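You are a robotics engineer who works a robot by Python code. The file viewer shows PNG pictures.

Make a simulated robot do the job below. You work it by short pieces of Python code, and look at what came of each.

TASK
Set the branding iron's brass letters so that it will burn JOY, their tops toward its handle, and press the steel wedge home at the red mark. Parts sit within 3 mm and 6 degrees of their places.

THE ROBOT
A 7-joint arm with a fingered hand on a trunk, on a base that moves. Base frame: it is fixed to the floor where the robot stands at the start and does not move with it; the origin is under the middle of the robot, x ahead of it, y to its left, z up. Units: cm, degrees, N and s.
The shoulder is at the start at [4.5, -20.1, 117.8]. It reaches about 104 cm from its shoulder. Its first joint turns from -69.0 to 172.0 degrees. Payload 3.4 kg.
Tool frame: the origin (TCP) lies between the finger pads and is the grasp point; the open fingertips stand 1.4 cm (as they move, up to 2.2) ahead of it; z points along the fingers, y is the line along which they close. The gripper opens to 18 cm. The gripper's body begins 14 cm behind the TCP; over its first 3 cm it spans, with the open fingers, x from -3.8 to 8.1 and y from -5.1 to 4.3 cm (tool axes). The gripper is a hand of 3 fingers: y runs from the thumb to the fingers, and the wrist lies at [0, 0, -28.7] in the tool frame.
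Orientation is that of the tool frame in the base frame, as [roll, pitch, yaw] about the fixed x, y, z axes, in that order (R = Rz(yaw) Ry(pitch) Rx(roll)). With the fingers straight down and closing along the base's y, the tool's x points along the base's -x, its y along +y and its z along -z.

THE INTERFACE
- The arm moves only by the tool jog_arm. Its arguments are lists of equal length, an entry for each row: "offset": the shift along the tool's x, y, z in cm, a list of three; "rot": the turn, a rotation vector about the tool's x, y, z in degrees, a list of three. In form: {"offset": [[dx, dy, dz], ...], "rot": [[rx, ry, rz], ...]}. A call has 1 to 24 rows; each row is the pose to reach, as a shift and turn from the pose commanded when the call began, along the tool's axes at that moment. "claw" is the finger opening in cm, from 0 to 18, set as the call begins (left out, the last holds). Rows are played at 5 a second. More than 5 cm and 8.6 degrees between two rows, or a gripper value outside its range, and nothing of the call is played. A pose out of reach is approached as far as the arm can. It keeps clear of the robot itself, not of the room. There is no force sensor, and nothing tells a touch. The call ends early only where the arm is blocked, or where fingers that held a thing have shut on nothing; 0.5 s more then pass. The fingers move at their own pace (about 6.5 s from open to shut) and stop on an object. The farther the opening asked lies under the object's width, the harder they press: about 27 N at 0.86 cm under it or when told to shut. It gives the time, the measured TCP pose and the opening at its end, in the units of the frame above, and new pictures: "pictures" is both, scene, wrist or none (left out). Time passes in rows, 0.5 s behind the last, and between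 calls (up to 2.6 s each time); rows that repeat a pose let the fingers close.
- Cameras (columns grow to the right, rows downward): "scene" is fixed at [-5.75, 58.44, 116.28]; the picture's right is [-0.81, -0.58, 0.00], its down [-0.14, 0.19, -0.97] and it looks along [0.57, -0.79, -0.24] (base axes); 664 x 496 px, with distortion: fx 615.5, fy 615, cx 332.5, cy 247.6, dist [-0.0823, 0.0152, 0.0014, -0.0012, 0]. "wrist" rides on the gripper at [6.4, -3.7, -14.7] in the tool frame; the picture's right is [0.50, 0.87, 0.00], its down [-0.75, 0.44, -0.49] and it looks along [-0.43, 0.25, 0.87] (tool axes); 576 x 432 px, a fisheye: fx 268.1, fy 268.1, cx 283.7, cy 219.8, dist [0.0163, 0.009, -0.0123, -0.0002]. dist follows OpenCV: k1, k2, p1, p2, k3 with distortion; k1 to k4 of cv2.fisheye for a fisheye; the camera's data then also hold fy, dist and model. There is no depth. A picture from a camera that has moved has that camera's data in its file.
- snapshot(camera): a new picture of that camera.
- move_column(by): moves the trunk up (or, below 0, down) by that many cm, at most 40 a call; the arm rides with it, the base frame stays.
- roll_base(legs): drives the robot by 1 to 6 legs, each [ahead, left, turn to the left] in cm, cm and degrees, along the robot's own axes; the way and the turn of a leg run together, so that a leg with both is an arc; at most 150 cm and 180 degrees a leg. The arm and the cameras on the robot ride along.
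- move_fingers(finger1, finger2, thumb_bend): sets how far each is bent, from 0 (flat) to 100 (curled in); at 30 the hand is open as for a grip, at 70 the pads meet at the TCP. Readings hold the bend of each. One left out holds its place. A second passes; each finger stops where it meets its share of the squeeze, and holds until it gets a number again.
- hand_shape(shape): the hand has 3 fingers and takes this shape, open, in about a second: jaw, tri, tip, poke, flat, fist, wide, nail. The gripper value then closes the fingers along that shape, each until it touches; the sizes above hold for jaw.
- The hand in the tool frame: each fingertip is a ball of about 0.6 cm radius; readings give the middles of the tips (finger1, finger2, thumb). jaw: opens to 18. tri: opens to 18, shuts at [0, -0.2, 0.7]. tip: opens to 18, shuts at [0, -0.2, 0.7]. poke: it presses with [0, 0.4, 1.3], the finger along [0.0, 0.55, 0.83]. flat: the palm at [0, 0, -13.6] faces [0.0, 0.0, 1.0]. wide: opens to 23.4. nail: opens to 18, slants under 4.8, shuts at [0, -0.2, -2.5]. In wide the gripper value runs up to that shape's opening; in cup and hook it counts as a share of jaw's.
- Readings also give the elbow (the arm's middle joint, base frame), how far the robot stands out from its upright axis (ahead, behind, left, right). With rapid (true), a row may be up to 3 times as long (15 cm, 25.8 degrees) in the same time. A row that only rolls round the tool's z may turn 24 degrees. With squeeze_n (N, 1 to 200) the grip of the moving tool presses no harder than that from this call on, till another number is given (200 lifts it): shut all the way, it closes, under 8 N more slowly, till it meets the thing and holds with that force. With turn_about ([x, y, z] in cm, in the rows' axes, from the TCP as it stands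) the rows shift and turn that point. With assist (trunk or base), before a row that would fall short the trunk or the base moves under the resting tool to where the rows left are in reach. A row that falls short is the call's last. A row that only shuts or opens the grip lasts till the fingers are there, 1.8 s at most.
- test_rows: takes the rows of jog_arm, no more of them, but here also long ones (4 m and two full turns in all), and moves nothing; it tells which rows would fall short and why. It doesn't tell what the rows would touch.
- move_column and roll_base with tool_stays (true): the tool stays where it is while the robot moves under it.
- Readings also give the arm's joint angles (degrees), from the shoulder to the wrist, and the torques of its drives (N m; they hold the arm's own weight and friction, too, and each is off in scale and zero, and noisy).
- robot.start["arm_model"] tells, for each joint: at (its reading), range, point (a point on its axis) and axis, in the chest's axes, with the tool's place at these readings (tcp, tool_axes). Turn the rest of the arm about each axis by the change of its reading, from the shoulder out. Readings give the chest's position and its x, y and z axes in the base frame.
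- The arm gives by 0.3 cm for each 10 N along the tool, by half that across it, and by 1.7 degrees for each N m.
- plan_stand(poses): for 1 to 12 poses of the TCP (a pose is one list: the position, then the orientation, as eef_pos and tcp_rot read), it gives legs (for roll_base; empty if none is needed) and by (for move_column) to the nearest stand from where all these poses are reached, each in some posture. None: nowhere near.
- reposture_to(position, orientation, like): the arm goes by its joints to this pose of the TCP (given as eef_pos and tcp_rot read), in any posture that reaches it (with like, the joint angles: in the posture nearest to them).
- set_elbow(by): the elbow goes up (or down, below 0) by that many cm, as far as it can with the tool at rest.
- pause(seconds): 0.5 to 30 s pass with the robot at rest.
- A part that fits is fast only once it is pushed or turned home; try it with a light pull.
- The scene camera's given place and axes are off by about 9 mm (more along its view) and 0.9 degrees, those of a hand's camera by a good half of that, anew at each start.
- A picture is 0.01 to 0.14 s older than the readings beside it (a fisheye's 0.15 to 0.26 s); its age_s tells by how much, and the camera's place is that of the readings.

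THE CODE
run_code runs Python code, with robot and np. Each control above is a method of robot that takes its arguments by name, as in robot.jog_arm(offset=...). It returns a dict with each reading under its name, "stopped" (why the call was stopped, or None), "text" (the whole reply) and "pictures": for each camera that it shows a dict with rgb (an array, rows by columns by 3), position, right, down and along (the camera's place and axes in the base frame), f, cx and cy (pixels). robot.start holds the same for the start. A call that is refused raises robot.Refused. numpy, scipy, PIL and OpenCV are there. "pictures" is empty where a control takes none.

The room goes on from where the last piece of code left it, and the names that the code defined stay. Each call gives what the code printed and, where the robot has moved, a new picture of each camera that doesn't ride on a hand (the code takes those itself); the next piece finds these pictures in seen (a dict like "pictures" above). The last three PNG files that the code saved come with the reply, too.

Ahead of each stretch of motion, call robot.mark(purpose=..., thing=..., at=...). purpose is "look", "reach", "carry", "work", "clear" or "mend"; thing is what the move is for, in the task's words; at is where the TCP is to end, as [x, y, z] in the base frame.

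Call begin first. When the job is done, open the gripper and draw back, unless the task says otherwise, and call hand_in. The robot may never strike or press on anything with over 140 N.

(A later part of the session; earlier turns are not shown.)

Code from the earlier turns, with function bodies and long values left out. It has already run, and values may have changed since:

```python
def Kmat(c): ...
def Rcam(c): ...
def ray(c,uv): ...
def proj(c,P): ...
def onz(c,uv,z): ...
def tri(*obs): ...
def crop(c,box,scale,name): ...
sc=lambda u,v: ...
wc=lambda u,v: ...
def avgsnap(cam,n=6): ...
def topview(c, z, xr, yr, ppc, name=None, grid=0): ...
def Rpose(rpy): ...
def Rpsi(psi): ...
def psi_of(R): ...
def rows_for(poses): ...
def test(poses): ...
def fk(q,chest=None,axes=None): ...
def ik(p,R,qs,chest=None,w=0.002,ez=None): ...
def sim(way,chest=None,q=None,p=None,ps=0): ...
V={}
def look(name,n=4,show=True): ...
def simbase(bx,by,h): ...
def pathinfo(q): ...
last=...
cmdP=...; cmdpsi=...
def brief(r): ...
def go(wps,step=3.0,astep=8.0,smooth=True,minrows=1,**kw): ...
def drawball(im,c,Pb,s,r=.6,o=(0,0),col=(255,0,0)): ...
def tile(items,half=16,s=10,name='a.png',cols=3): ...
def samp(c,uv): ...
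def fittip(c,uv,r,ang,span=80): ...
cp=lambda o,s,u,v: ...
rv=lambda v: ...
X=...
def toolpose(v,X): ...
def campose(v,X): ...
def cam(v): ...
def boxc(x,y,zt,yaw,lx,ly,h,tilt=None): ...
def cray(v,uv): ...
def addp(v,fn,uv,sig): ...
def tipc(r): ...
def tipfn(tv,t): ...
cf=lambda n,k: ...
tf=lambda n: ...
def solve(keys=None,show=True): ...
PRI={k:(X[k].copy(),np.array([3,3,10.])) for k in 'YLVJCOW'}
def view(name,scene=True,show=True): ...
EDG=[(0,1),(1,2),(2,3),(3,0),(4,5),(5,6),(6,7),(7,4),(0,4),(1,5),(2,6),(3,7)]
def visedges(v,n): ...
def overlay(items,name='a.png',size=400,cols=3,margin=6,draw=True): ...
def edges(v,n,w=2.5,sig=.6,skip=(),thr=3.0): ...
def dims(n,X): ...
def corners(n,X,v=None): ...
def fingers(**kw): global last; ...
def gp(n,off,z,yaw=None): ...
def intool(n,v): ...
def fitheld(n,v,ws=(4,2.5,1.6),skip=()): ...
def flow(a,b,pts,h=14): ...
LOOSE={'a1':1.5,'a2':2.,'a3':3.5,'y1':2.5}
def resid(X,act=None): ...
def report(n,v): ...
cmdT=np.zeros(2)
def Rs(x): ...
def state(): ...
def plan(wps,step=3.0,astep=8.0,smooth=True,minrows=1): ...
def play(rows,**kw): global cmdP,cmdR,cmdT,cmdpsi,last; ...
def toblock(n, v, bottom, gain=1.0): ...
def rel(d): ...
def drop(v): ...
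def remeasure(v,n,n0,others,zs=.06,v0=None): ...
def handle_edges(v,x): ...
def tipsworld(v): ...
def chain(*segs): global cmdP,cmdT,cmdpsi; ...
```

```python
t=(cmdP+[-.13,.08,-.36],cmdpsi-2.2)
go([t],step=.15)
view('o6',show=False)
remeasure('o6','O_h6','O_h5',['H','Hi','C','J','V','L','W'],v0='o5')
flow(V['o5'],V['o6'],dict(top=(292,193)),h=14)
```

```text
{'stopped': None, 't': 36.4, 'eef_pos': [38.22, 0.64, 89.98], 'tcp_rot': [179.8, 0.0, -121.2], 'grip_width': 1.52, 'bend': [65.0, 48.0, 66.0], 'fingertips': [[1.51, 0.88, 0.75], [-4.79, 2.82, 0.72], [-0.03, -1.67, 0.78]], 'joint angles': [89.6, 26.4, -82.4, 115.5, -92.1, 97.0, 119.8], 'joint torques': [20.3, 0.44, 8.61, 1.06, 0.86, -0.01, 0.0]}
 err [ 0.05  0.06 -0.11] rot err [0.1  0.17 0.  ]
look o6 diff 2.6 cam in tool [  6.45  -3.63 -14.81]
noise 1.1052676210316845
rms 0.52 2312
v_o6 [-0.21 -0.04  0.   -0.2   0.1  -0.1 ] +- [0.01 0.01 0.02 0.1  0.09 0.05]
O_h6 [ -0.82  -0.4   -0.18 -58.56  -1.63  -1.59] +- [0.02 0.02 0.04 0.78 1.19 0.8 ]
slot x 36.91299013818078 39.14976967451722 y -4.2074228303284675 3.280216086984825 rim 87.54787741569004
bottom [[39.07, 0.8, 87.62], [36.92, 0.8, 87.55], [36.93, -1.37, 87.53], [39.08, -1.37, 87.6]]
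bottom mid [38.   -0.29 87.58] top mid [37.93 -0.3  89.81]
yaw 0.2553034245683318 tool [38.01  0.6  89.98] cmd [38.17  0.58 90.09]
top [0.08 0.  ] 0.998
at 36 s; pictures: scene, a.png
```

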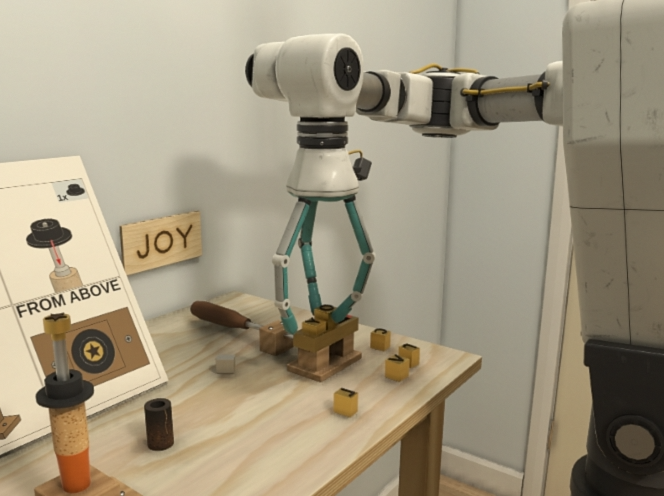

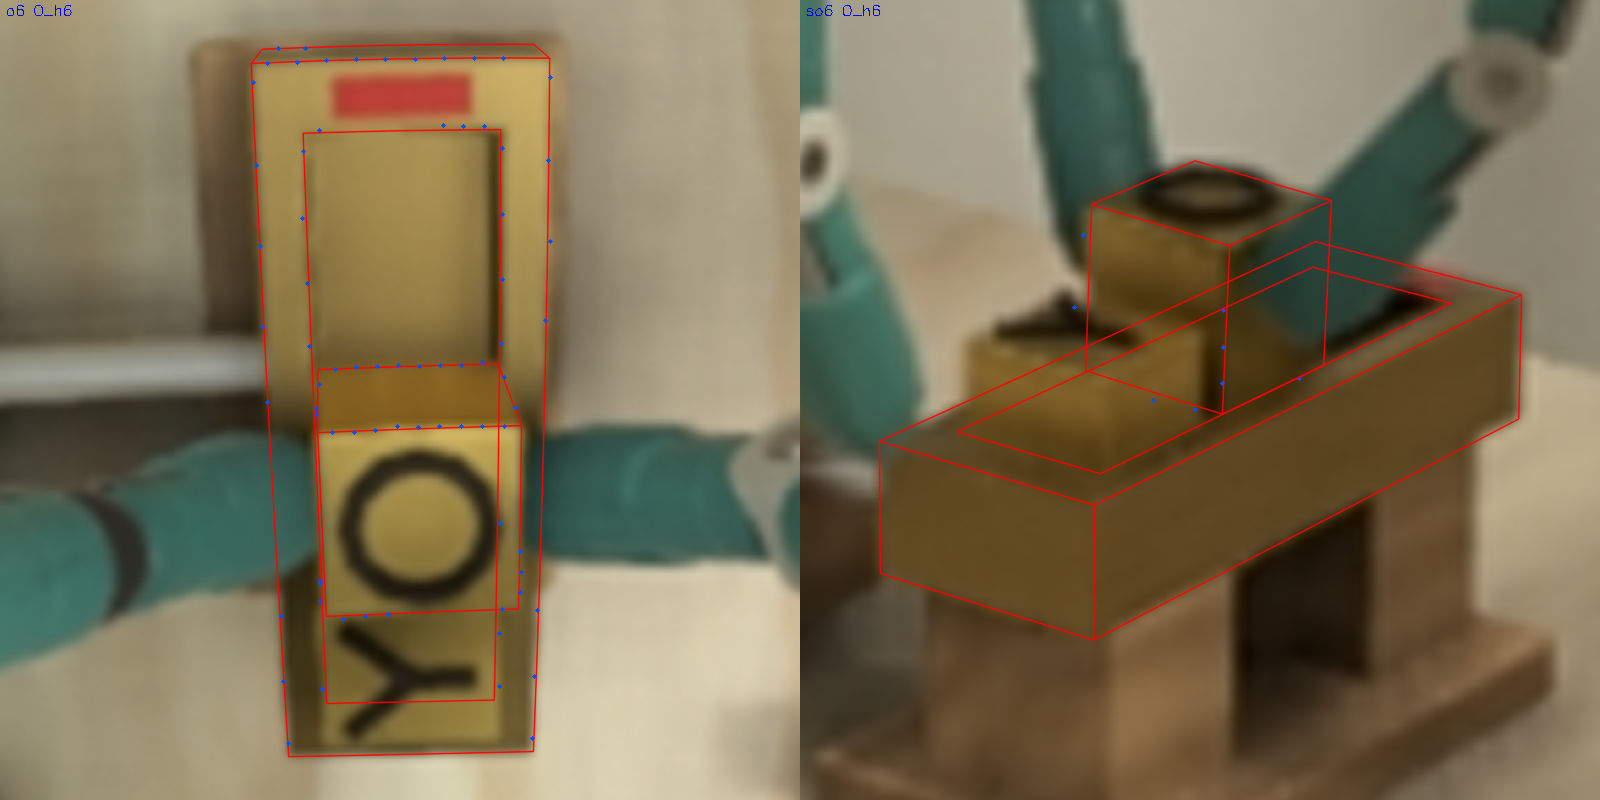

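```python
go([rel([.04,0,-.1]),rel([.05,.1,-.85]),rel([.05,.56,-.93])],step=.25)
view('o7',show=False)
remeasure('o7','O_h7','O_h6',['H','Hi','C','J','V','L','W'],v0='o6')
flow(V['o6'],V['o7'],dict(top=(292,193)),h=14)
flow(V['so3'],V['so7'],dict(Y=(308,326)),h=8)
tile([(V['o7'],(292,195)),(V['so7'],(322,325))],half=45,s=8,name='c.png',cols=2)
```

```text
{'stopped': None, 't': 38.2, 'eef_pos': [38.2, 1.11, 89.24], 'tcp_rot': [179.8, 0.0, -121.2], 'grip_width': 1.53, 'bend': [65.0, 48.0, 66.0], 'fingertips': [[1.65, 0.93, 0.79], [-4.79, 2.82, 0.72], [-0.03, -1.67, 0.78]], 'joint angles': [89.0, 25.7, -82.9, 114.8, -93.0, 96.5, 119.8], 'joint torques': [20.74, 0.45, 9.13, 0.77, 0.54, -0.17, 0.06]}
 err [-0.02 -0.03  0.08] rot err [0.1  0.17 0.  ]
look o7 diff 7.37 cam in tool [  6.33  -3.68 -14.81]
noise 1.1060261863658307
rms 0.51 2523
v_o7 [-0.1  -0.09 -0.04 -0.33  0.1  -0.09] +- [0.01 0.01 0.02 0.1  0.09 0.05]
O_h7 [ -0.83  -0.4   -0.15 -58.61  -2.78  -0.49] +- [0.02 0.02 0.05 0.88 1.26 0.83]
slot x 36.91299013818078 39.14976967451722 y -4.2074228303284675 3.280216086984825 rim 87.54787741569004
bottom [[39.18, 1.14, 86.84], [37.03, 1.14, 86.75], [37.03, -1.03, 86.8], [39.18, -1.03, 86.89]]
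bottom mid [38.1   0.06 86.82] top mid [38.01  0.11 89.06]
yaw 0.2547235403918939 tool [38.1   1.02 89.2 ] cmd [38.22  1.14 89.16]
top [0.06 0.23] 0.995
Y [-0.61  0.21] 0.92
at 38 s; pictures: scene, a.png, c.png
```

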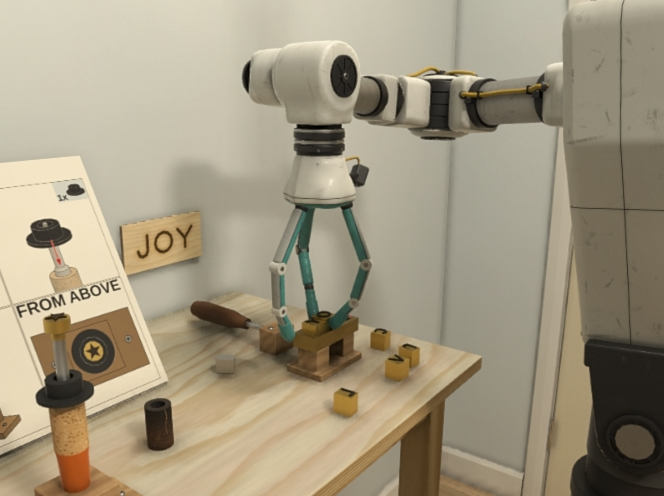

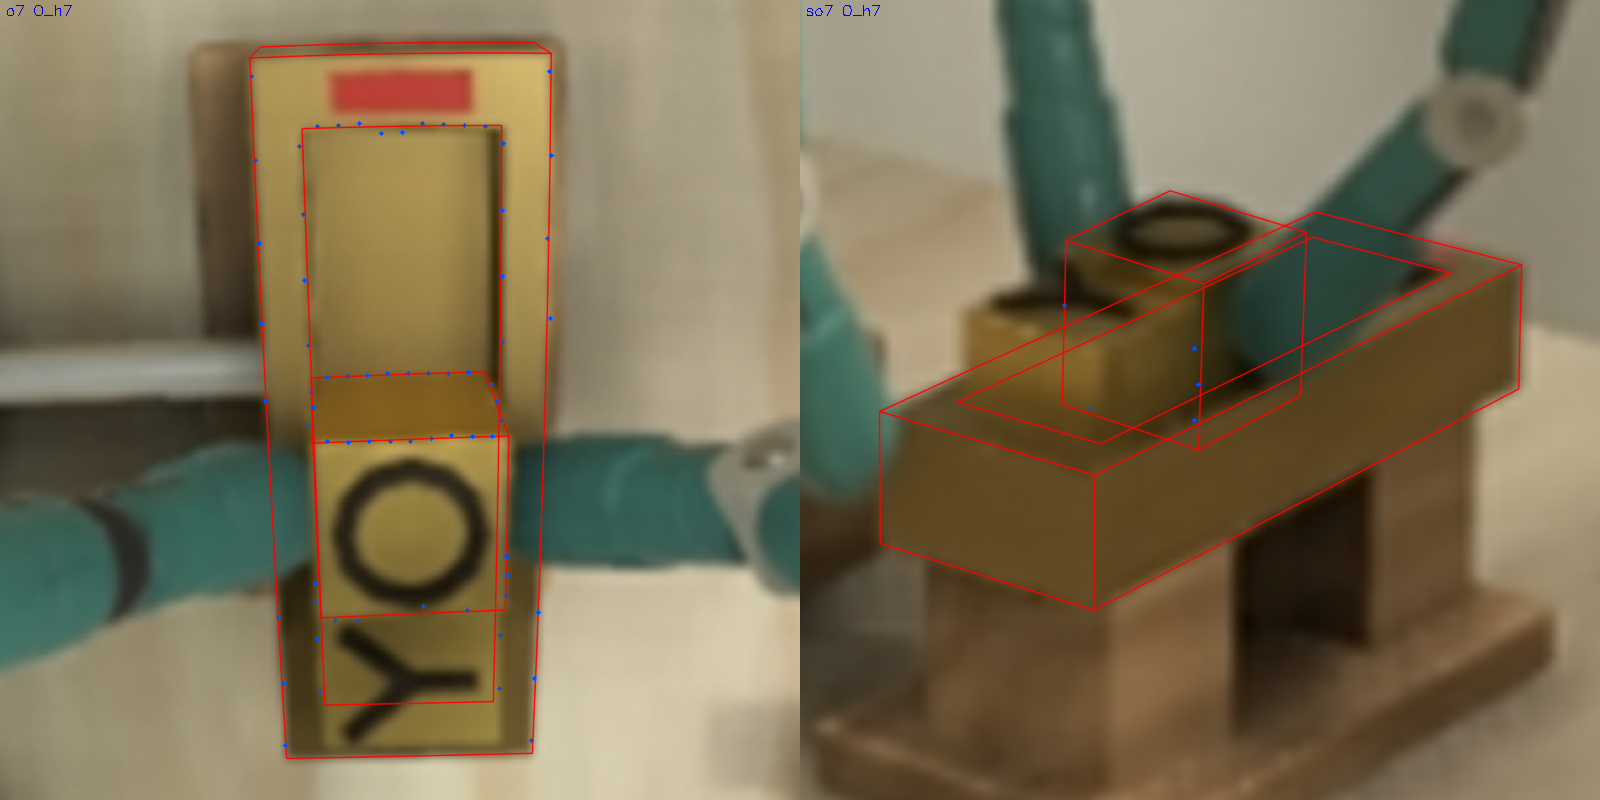

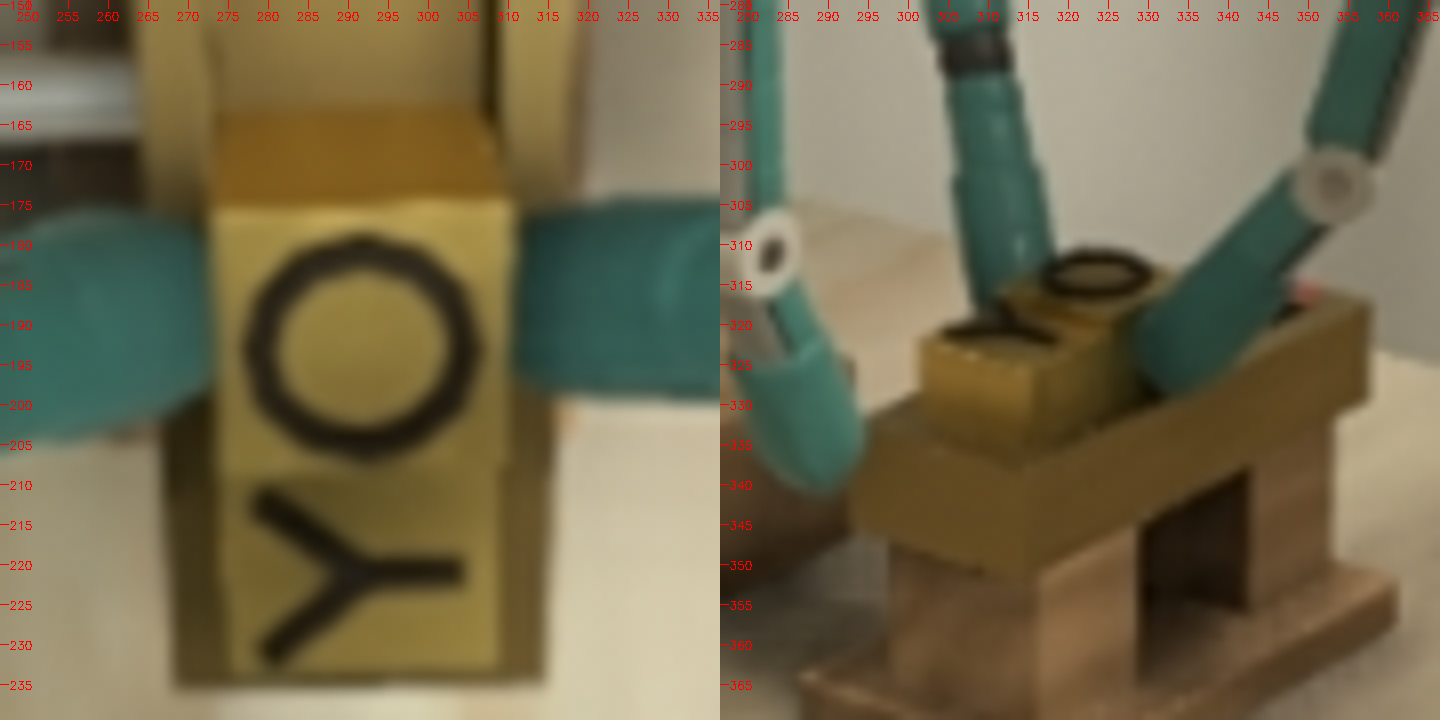

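```python
go([rel([-.03,.3,-.17])],step=.2)
view('o8',show=False)
robot.mark(purpose='clear',thing='brass letter O',at=[38.2,1.3,93])
fingers(finger1=61,finger2=40,thumb_bend=61)
view('o9',show=False)
tile([(V[k],(292,195)) for k in ('o8','o9')]+[(V[k],(322,325)) for k in ('so8','so9')],half=45,s=7,name='c.png',cols=2)
LOOSE['o9']=2; X['v_o9']=X['v_o7'].copy()
X['O_s']=np.array([38.03,.15,0,88.68]); PRI['O_s']=(X['O_s'].copy(),np.array([.05,.3,2,.05]))
for w in (4,2.5,1.6):
    for n in ['C','J','V','L','W']+(['H','Hi'] if w<4 else []): edges('o9',n,w,skip=[(0,1)] if n=='Hi' else ())
    solve(['v_o9'],show=False)
for w in (3,2):
    edges('o9','O_s',w,skip=[(0,1)]); edges('o9','Y_s',w,skip=EDG[4:]+[(2,3)]); edges('so3','Y_s',w,skip=EDG[4:8]); solve(['O_s','Y_s'],show=(w==2))
overlay([('o9',['O_s','Y_s','H','Hi']),('so9',['O_s','Y_s','H','Hi'])],size=800,cols=2)
```

```text
{'stopped': None, 't': 38.9, 'eef_pos': [38.19, 1.28, 89.26], 'tcp_rot': [179.8, -0.1, -121.3], 'grip_width': 1.53, 'bend': [64.0, 48.0, 65.0], 'fingertips': [[1.77, 0.74, 0.8], [-4.79, 2.82, 0.72], [-0.03, -1.71, 0.78]], 'joint angles': [88.9, 25.2, -83.0, 114.5, -93.1, 96.6, 120.1], 'joint torques': [20.09, -0.22, 8.49, 0.68, 0.18, -1.07, 0.01]}
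 err [ 0.   -0.16  0.27] rot err [ 0.02  0.22 -0.1 ]
look o8 diff 9.31 cam in tool [  6.33  -3.63 -14.73]
noise 1.1074200984103177
{'stopped': None, 't': 40.1, 'eef_pos': [38.22, 1.42, 89.07], 'tcp_rot': [179.8, 0.0, -121.2], 'grip_width': 3.18, 'bend': [61.0, 40.0, 61.0], 'fingertips': [[2.35, 1.29, 0.88], [-6.34, 3.75, 0.69], [0.01, -2.76, 0.8]], 'joint angles': [88.8, 25.1, -83.1, 114.5, -93.3, 96.4, 120.1], 'joint torques': [20.36, 1.46, 8.78, 1.55, 0.85, 0.06, -0.01]}
 err [ 0.03 -0.02  0.08] rot err [0.1  0.17 0.  ]
look o9 diff 16.28 cam in tool [  6.43  -3.63 -14.76]
noise 1.1070220199071263
rms 0.51 2792
O_s [38.06  0.19  0.23 88.71] +- [0.01 0.02 0.67 0.05]
Y_s [38.03  2.38  0.15 88.77] +- [0.01 0.03 0.9  0.04]
at 40 s; pictures: scene, c.png, a.png
```

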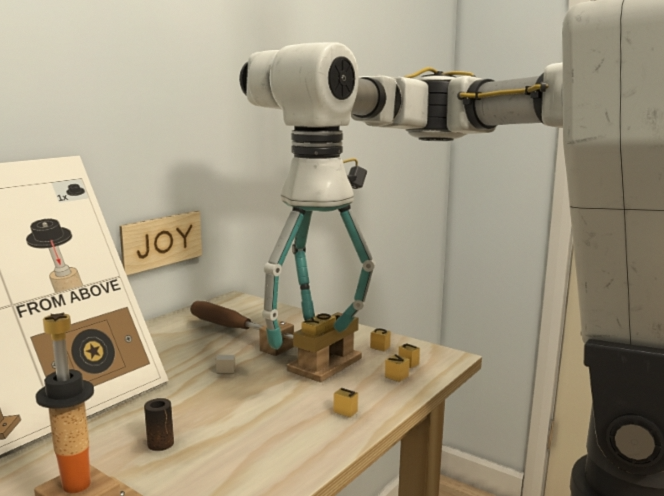

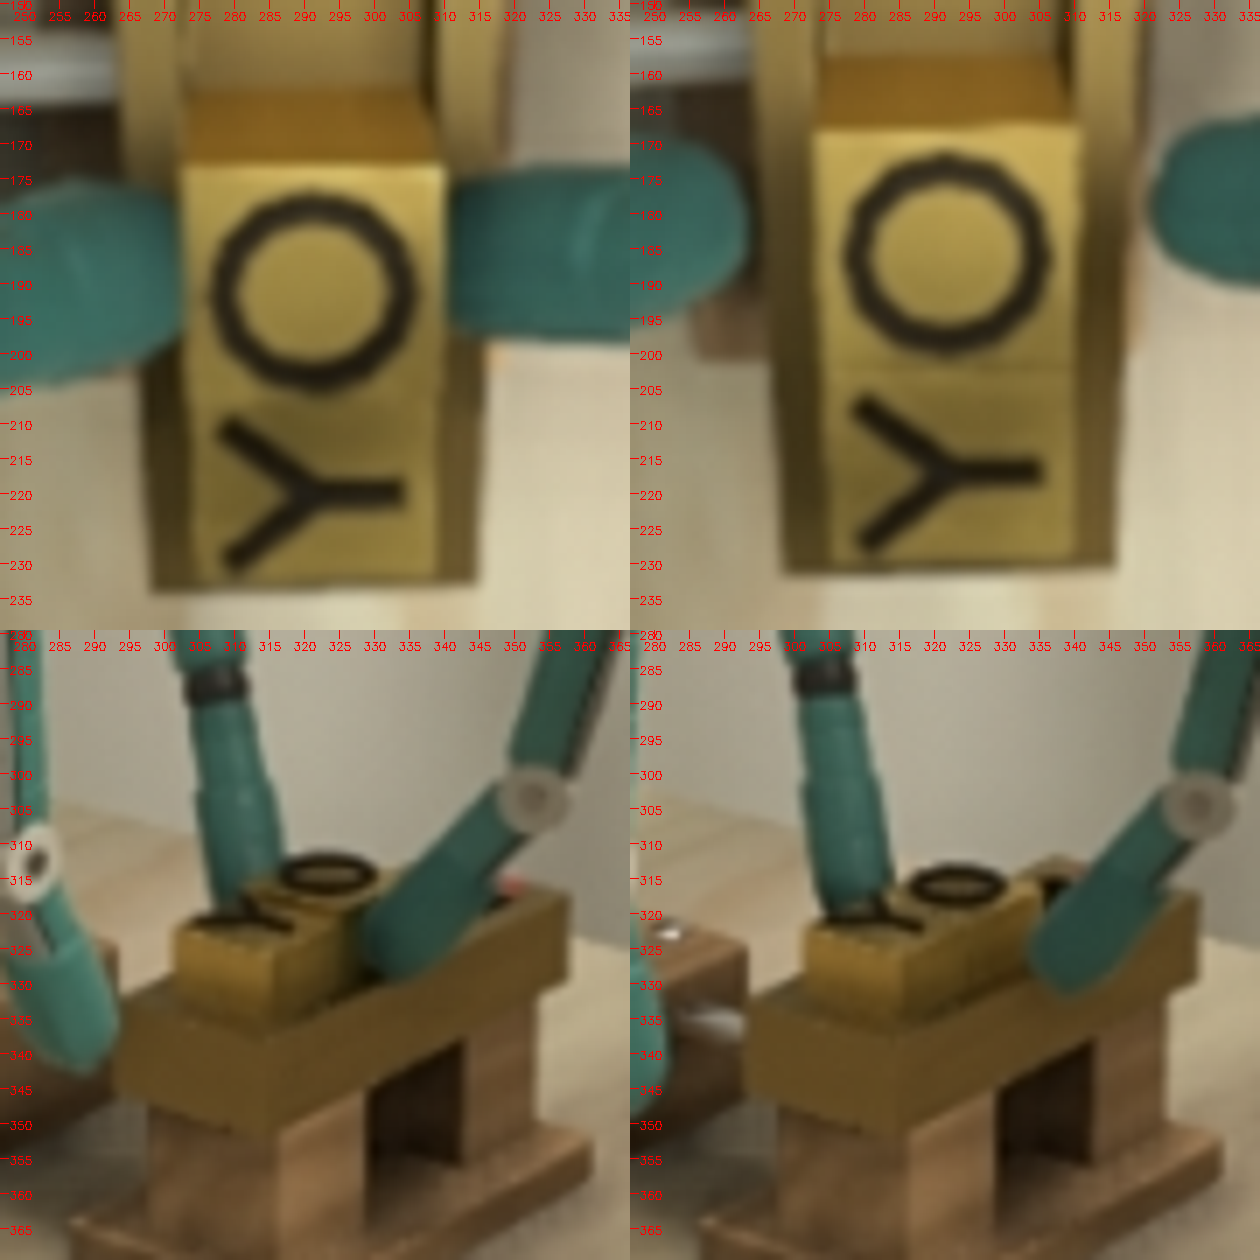

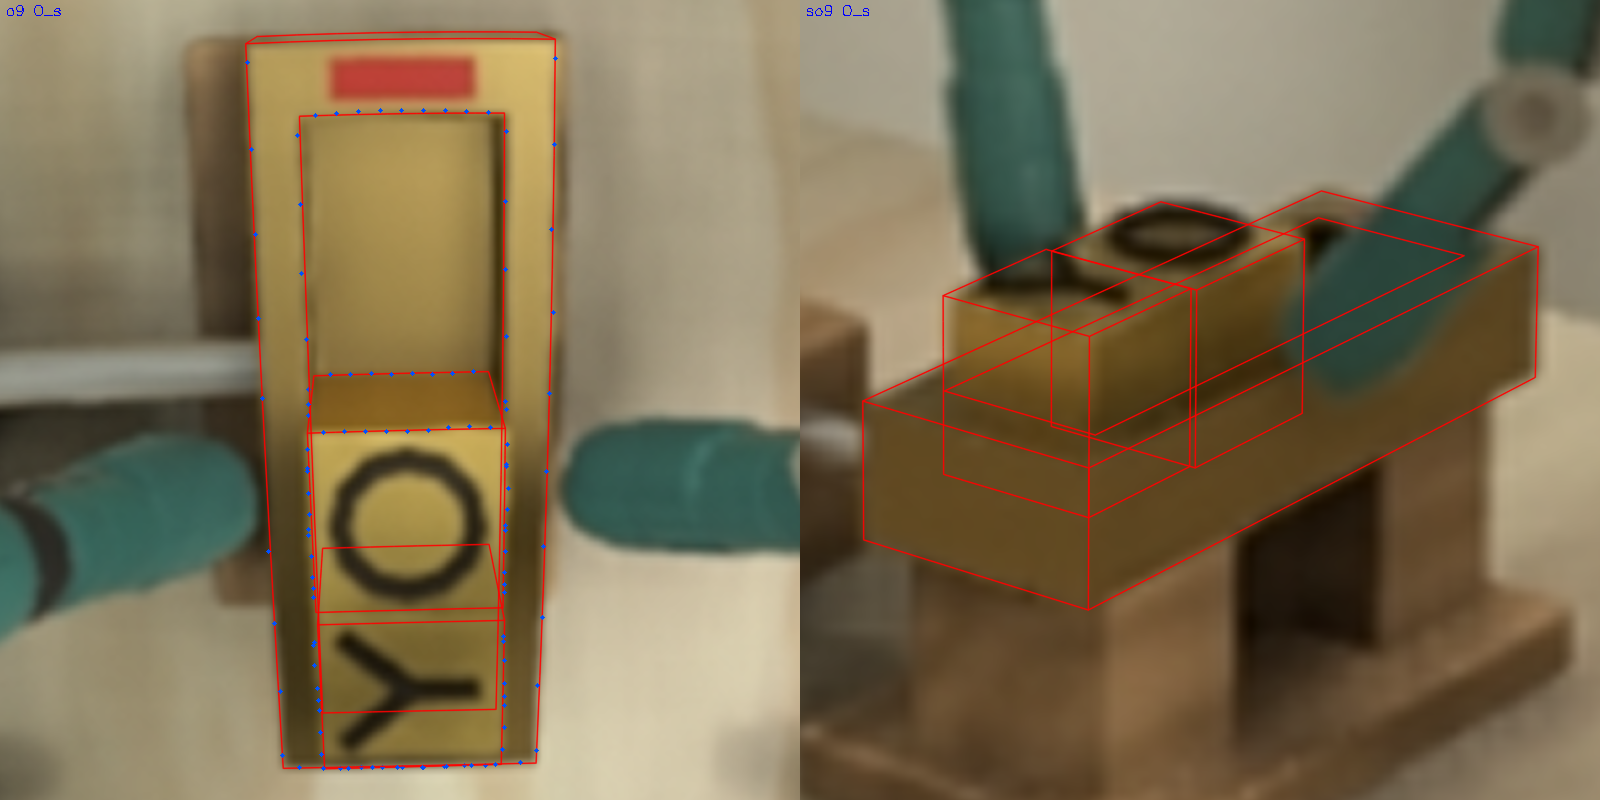

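```python
def pinchpose(n,z,off=.98):
    x,y,a=X[n][:3]; u=np.radians(a+90); return (np.array([x+off*np.cos(u),y+off*np.sin(u),z]),a+60)
p,ps=pinchpose('J',84.72); print(p,ps,'tips there',np.array(last['fingertips'])@Rpsi(ps).T+p,'at contact',(tipc(1.95)@Rpsi(ps).T+p)[[0,2]].mean(0),X['J'])
robot.mark(purpose='reach',thing='brass letter J',at=p.tolist())
r=plan([rel([0,0,4]),(p+[0,0,8.3],ps-14),(p+[0,0,3.2],ps)],step=2.2,astep=8.3); print(len(r))
low=[(np.array(last['fingertips'])@Rs(x).T+x[:3]).round(1).tolist() for x in r[:6]]; print(low)
assert np.linalg.norm((tipc(1.95)@Rpsi(ps).T+p)[[0,2]].mean(0)[:2]-X['J'][:2])<.05
play(chain(([rel([0,0,2.0])],1.2),([(cmdP+[-1,-1,4],cmdpsi+15),(p+[0,0,8.3],ps-14),(p+[0,0,3.4],ps)],2.4),([(p+[0,0,2.6],ps)],.45)))
view('j1'); LOOSE['j1']=2
for w in (4,2.5,1.6):
    for n in 'JVC': edges('j1',n,w)
    solve(['v_j1'] if w>2 else ['v_j1','J','wJ'],show=(w<2))
print(intool('J','j1'),toolpose('j1',X)[0],cmdP)
overlay([('j1','J'),('j1','V'),('j1','C')],size=500,margin=12)
```

```text
[29.62 -7.99 84.72] 230.78805744443278 tips there [[ 32.11  -6.98  83.84]
 [ 28.52 -15.27  84.03]
 [ 27.49  -6.24  83.92]] at contact [29.78 -7.03 84.  ] [ 29.78  -7.02 170.79]
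24
[[[35.9, 0.1, 89.4], [38.3, 8.8, 89.6], [40.5, 0.0, 89.5]], [[35.7, -0.5, 91.0], [37.1, 8.4, 91.2], [40.4, -0.1, 91.1]], [[35.5, -1.3, 91.5], [35.6, 7.7, 91.7], [40.0, -0.2, 91.6]], [[35.3, -2.1, 91.7], [34.2, 6.9, 91.9], [39.7, -0.3, 91.8]], [[35.2, -2.8, 91.8], [32.8, 5.9, 92.0], [39.3, -0.4, 91.9]], [[35.1, -3.4, 91.9], [31.4, 4.8, 92.1], [38.8, -0.5, 92.0]]]
{'stopped': None, 't': 46.6, 'eef_pos': [29.59, -7.73, 87.29], 'tcp_rot': [-179.8, 0.0, 50.8], 'grip_width': 3.15, 'bend': [61.0, 40.0, 61.0], 'fingertips': [[2.27, 1.26, 0.7], [-6.34, 3.75, 0.69], [0.01, -2.76, 0.8]], 'joint angles': [83.3, 39.8, -81.2, 135.6, -95.3, 97.4, -46.1], 'joint torques': [16.42, 1.95, 6.88, 2.23, 0.92, 0.02, 0.05]}
 err [-0.03  0.26 -0.03] rot err [0.13 0.15 0.01]
look j1 diff 8.97 cam in tool [  6.17  -3.69 -14.66]
noise 1.1075663252008332
rms 0.51 2858
v_j1 [-0.07 -0.01 -0.1  -0.04 -0.05 -0.1 ] +- [0.02 0.02 0.05 0.16 0.16 0.14]
J [ 29.78  -7.02 170.85] +- [0.01 0.01 0.44]
wJ [1.66] +- [0.01]
[ -0.72  -0.25  -2.83 -59.85   0.     0.  ] [29.52 -7.74 87.19] [29.62 -7.99 87.32]
at 47 s; pictures: scene, w.png, a.png
```

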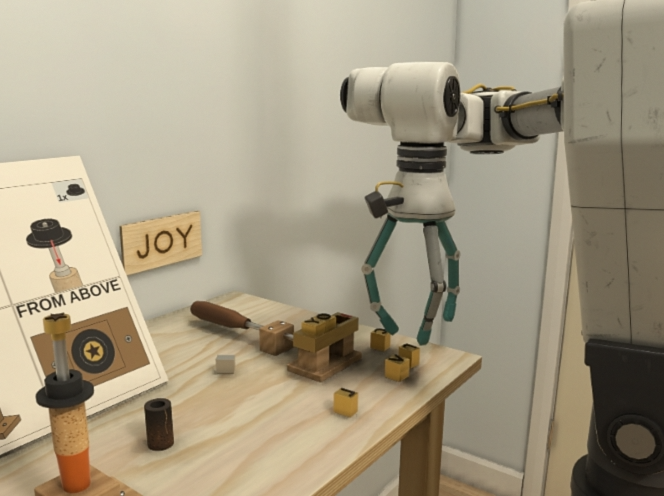

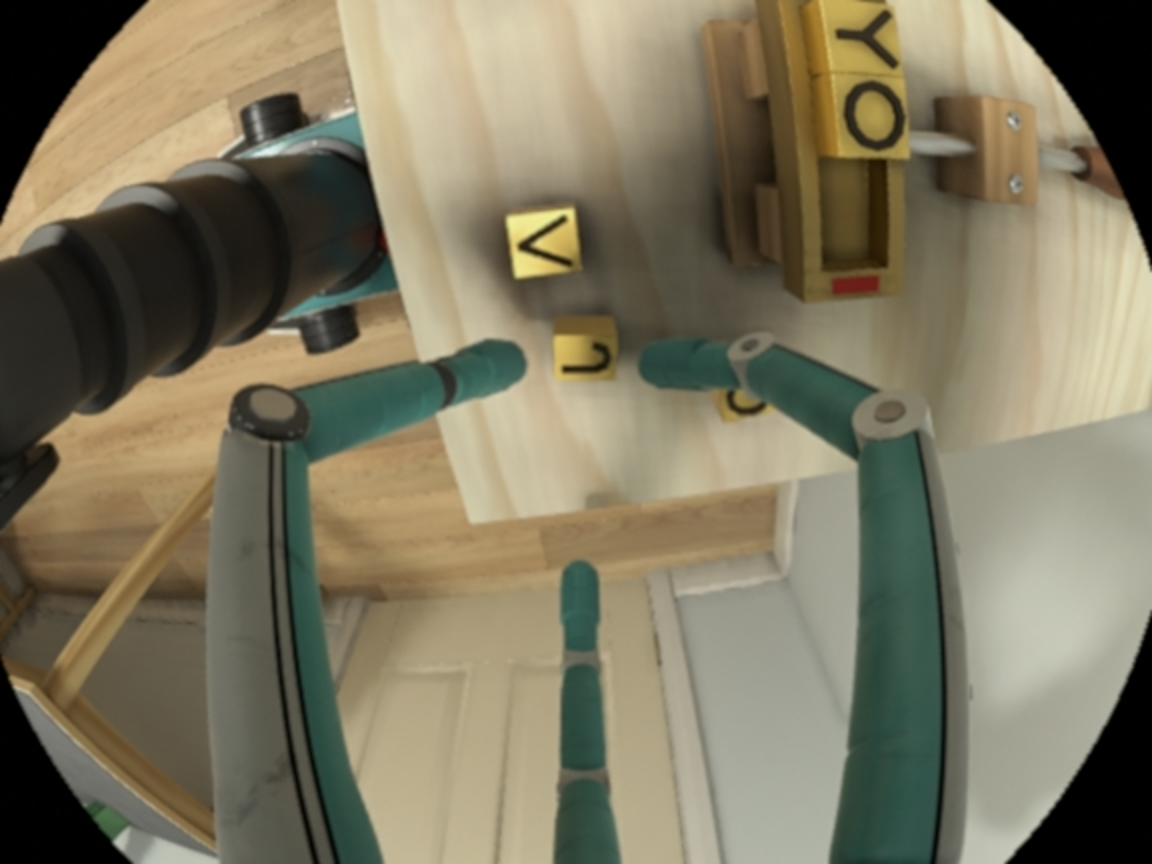

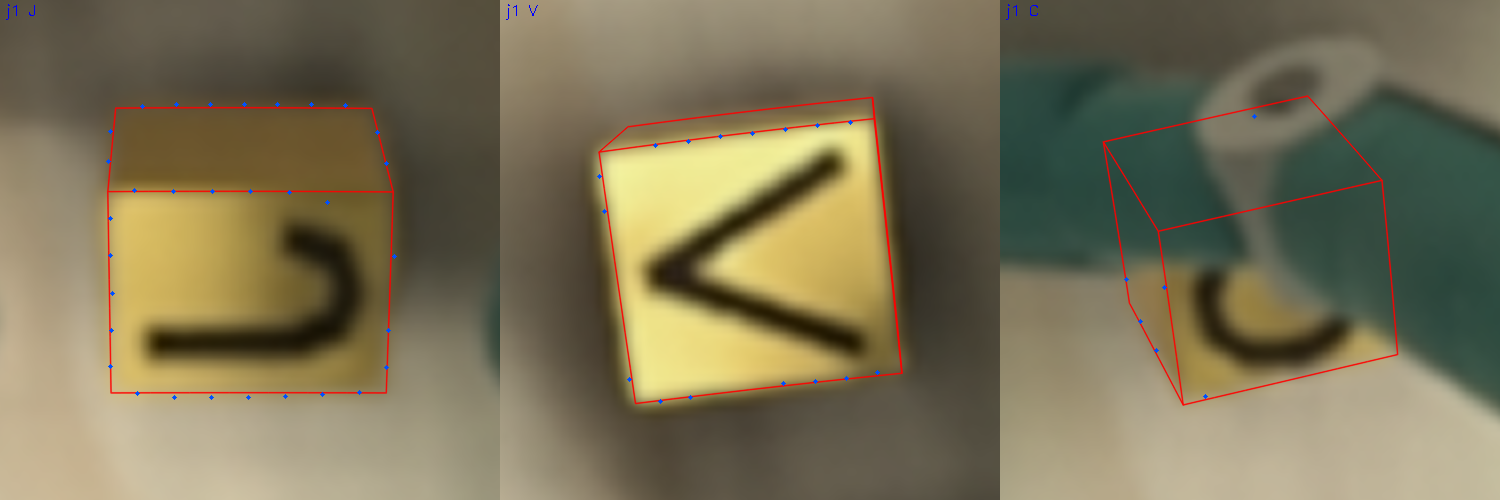

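```python
go([(p+[.06,-.15,.06],ps)],step=.7)
view('j2',show=False); LOOSE['j2']=2; X['v_j2']=X['v_j1'].copy()
for w in (4,2.5,1.6):
    for n in 'JVL': edges('j2',n,w)
    solve(['v_j2'],show=(w<2))
it_=intool('J','j2'); print(it_,toolpose('j2',X)[0])
if np.linalg.norm(it_[:2]-[-.85,-.49])<.2 and -.5<it_[2]<-.15:
    fingers(finger1=66,thumb_bend=66)
    view('j3',show=False); X['v_j3']=X['v_j2'].copy(); LOOSE['j3']=2
    X['J_h3']=it_+[.1,.15,0,0,0,0]; fitheld('J_h3','j3')
    overlay([('j2','J'),('j3','J_h3'),('sj3','J_h3')],size=520,margin=30,cols=3)
else: overlay([('j2','J'),('sj2','J')],size=700,margin=30,cols=2)
```

```text
{'stopped': None, 't': 48.0, 'eef_pos': [29.63, -8.21, 84.76], 'tcp_rot': [-179.8, 0.1, 50.8], 'grip_width': 3.15, 'bend': [61.0, 40.0, 61.0], 'fingertips': [[2.27, 1.26, 0.7], [-6.34, 3.75, 0.69], [0.01, -2.76, 0.8]], 'joint angles': [80.9, 40.9, -83.1, 135.3, -99.2, 96.0, -47.5], 'joint torques': [16.18, 1.48, 6.48, 2.14, 0.76, -0.05, 0.08]}
 err [-0.05 -0.07 -0.02] rot err [0.05 0.22 0.01]
look j2 diff 3.77 cam in tool [  6.42  -3.65 -14.94]
noise 1.1042386463048377
rms 0.51 2922
v_j2 [-0.    0.15  0.14 -0.01 -0.05 -0.02] +- [0.01 0.02 0.05 0.16 0.17 0.15]
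[ -0.91  -0.54  -0.54 -59.93   0.     0.  ] [29.63 -8.06 84.9 ]
at 48 s; pictures: scene, a.png
```

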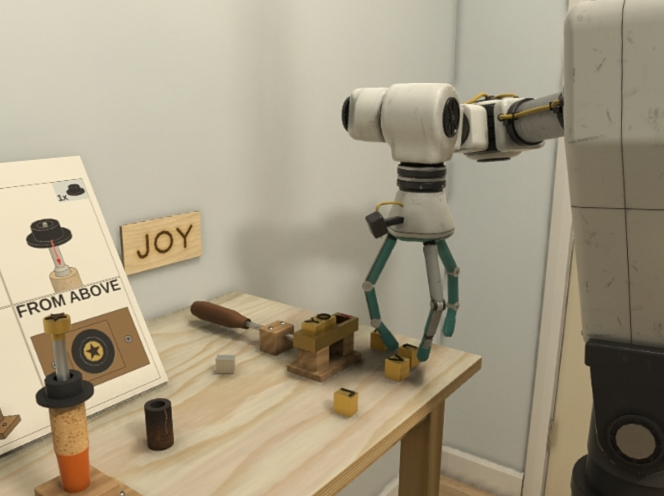

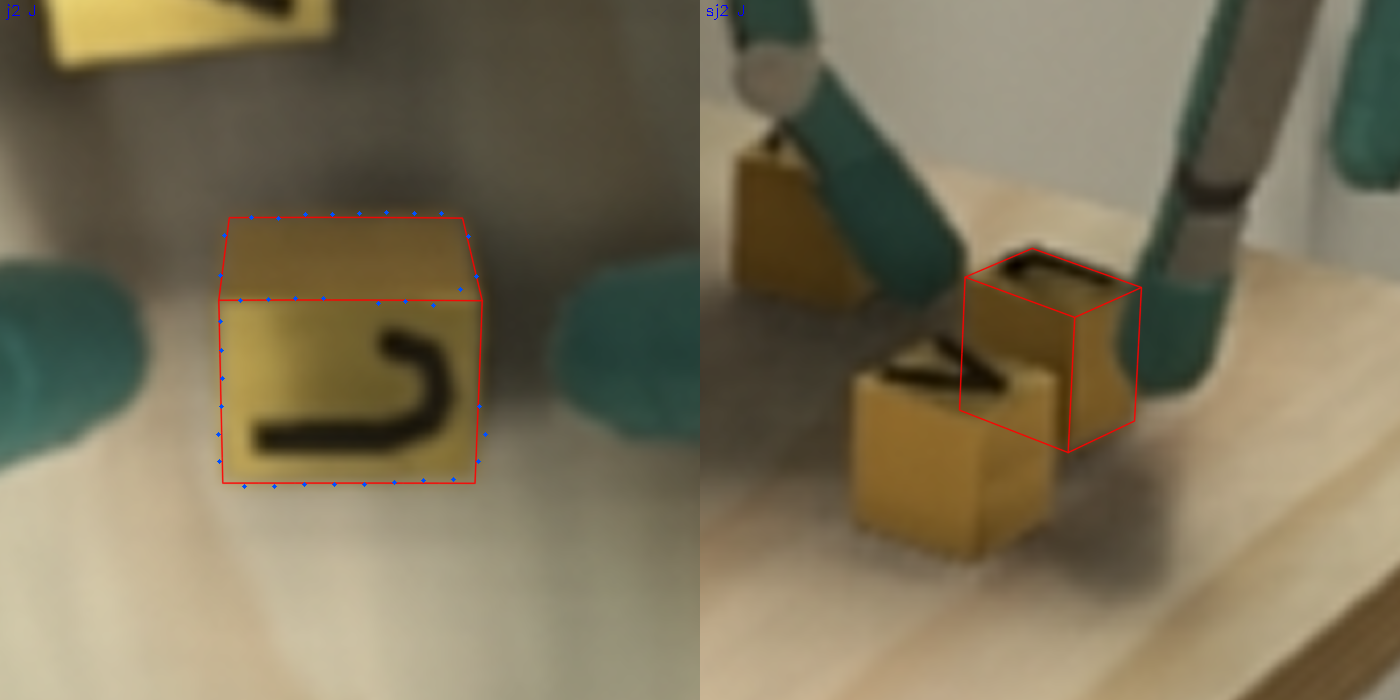

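```python
fingers(finger1=66,thumb_bend=66)
view('j3',show=False); X['v_j3']=X['v_j2'].copy(); LOOSE['j3']=2
for w in (3,1.6):
    for n in 'VL': edges('j3',n,w)
    solve(['v_j3'],show=(w<2))
print(toolpose('j3',X)[0])
X['J_h3']=intool('J','j3')+[.1,.15,0,0,0,0]; fitheld('J_h3','j3')
overlay([('j3','J_h3'),('sj3','J_h3')],size=700,margin=30,cols=2)
```

```text
{'stopped': None, 't': 49.3, 'eef_pos': [29.66, -8.07, 84.74], 'tcp_rot': [-179.8, 0.0, 50.8], 'grip_width': 1.53, 'bend': [65.0, 40.0, 66.0], 'fingertips': [[1.51, 1.06, 0.8], [-6.34, 3.75, 0.69], [0.06, -1.54, 0.73]], 'joint angles': [80.9, 40.8, -83.1, 135.3, -99.2, 96.0, -47.4], 'joint torques': [16.55, 2.37, 6.8, 2.5, 0.87, 0.07, 0.01]}
 err [-0.02  0.07 -0.04] rot err [0.13 0.15 0.01]
look j3 diff 2.61 cam in tool [  6.47  -3.74 -14.84]
noise 1.1077457178421182
rms 0.51 2940
v_j3 [-0.02  0.11  0.07  0.02 -0.08  0.03] +- [0.03 0.02 0.1  0.17 0.17 0.17]
[29.64 -7.96 84.81]
rms 0.51 2978
J_h3 [ -0.81  -0.31  -0.4  -59.12   0.04  -0.04] +- [0.03 0.03 0.08 1.08 1.46 0.96]
at 49 s; pictures: scene, a.png
```

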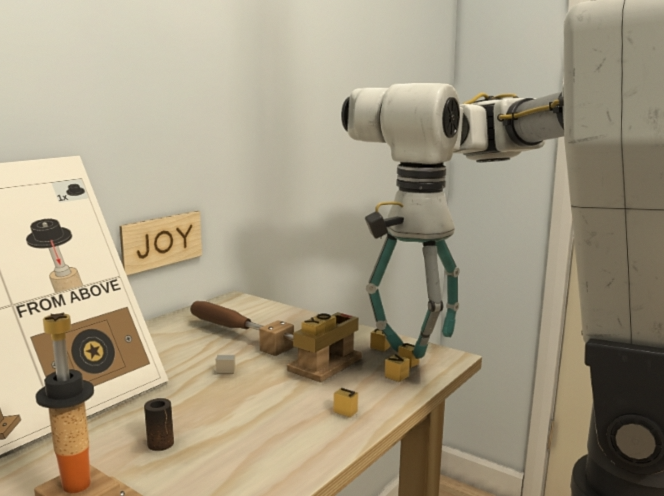

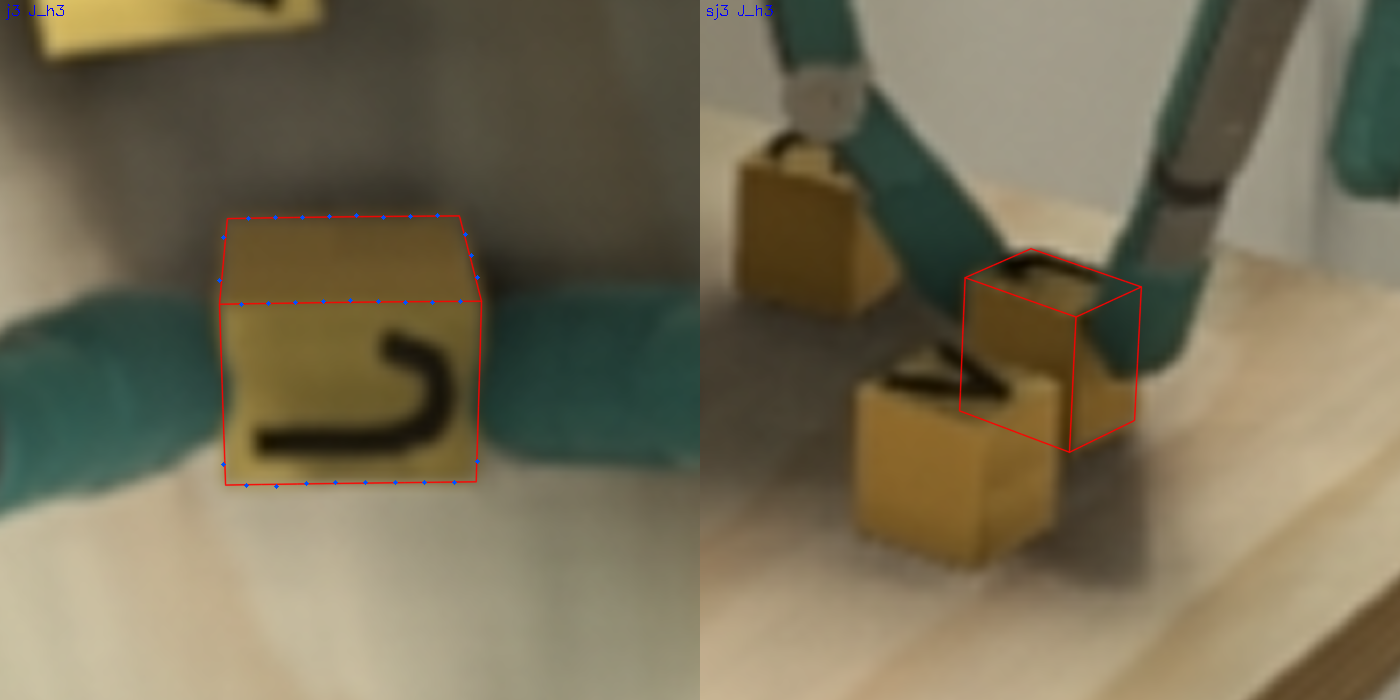

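```python
robot.mark(purpose='carry',thing='brass letter J',at=[38.2,-.8,89.3])
r=chain(([rel([0,0,2.5]),([30,-8,92.8],185),([38.2,-1.35,93.0],66),([38.2,-1.35,91.3],58.7)],2.2),([([38.2,-1.35,90.65],58.7)],.3)); print(len(r))
play(r)
view('j4')
remeasure('j4','J_h4','J_h3',['H','Hi','C','V','L','W'],zs=.1)
flow(V['j3'],V['j4'],dict(top=(292,190)),h=12)
```

```text
29
{'stopped': None, 't': 55.8, 'eef_pos': [38.14, -1.3, 90.68], 'tcp_rot': [179.9, -0.1, -121.0], 'grip_width': 1.52, 'bend': [64.0, 40.0, 66.0], 'fingertips': [[1.64, 0.9, 0.87], [-6.34, 3.75, 0.69], [0.06, -1.54, 0.73]], 'joint angles': [88.5, 29.5, -80.4, 117.1, -92.0, 98.4, 118.0], 'joint torques': [19.95, 1.61, 8.44, 1.58, 0.82, -0.02, 0.08]}
 err [-0.06  0.05  0.03] rot err [-0.03  0.14  0.3 ]
look j4 diff 6.33 cam in tool [  6.41  -3.81 -14.8 ]
noise 1.1067573124743062
rms 0.51 3174
v_j4 [-0.    0.01 -0.01 -0.07  0.09 -0.13] +- [0.01 0.01 0.03 0.1  0.09 0.05]
J_h4 [ -0.89  -0.38  -0.3  -56.22  -0.72  -1.32] +- [0.03 0.03 0.06 0.86 1.22 0.89]
slot x 36.91299013818078 39.14976967451722 y -4.2074228303284675 3.280216086984825 rim 87.54787741569004
bottom [[39.08, -1.35, 88.16], [36.93, -1.45, 88.12], [37.01, -3.11, 88.1], [39.16, -3.01, 88.14]]
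bottom mid [38.05 -2.23 88.13] top mid [38.   -2.25 90.37]
yaw 2.766109679054112 tool [38.14 -1.29 90.67] cmd [38.2  -1.35 90.65]
top [ 0.07 -0.58] 0.916
at 56 s; pictures: scene, w.png, a.png
```

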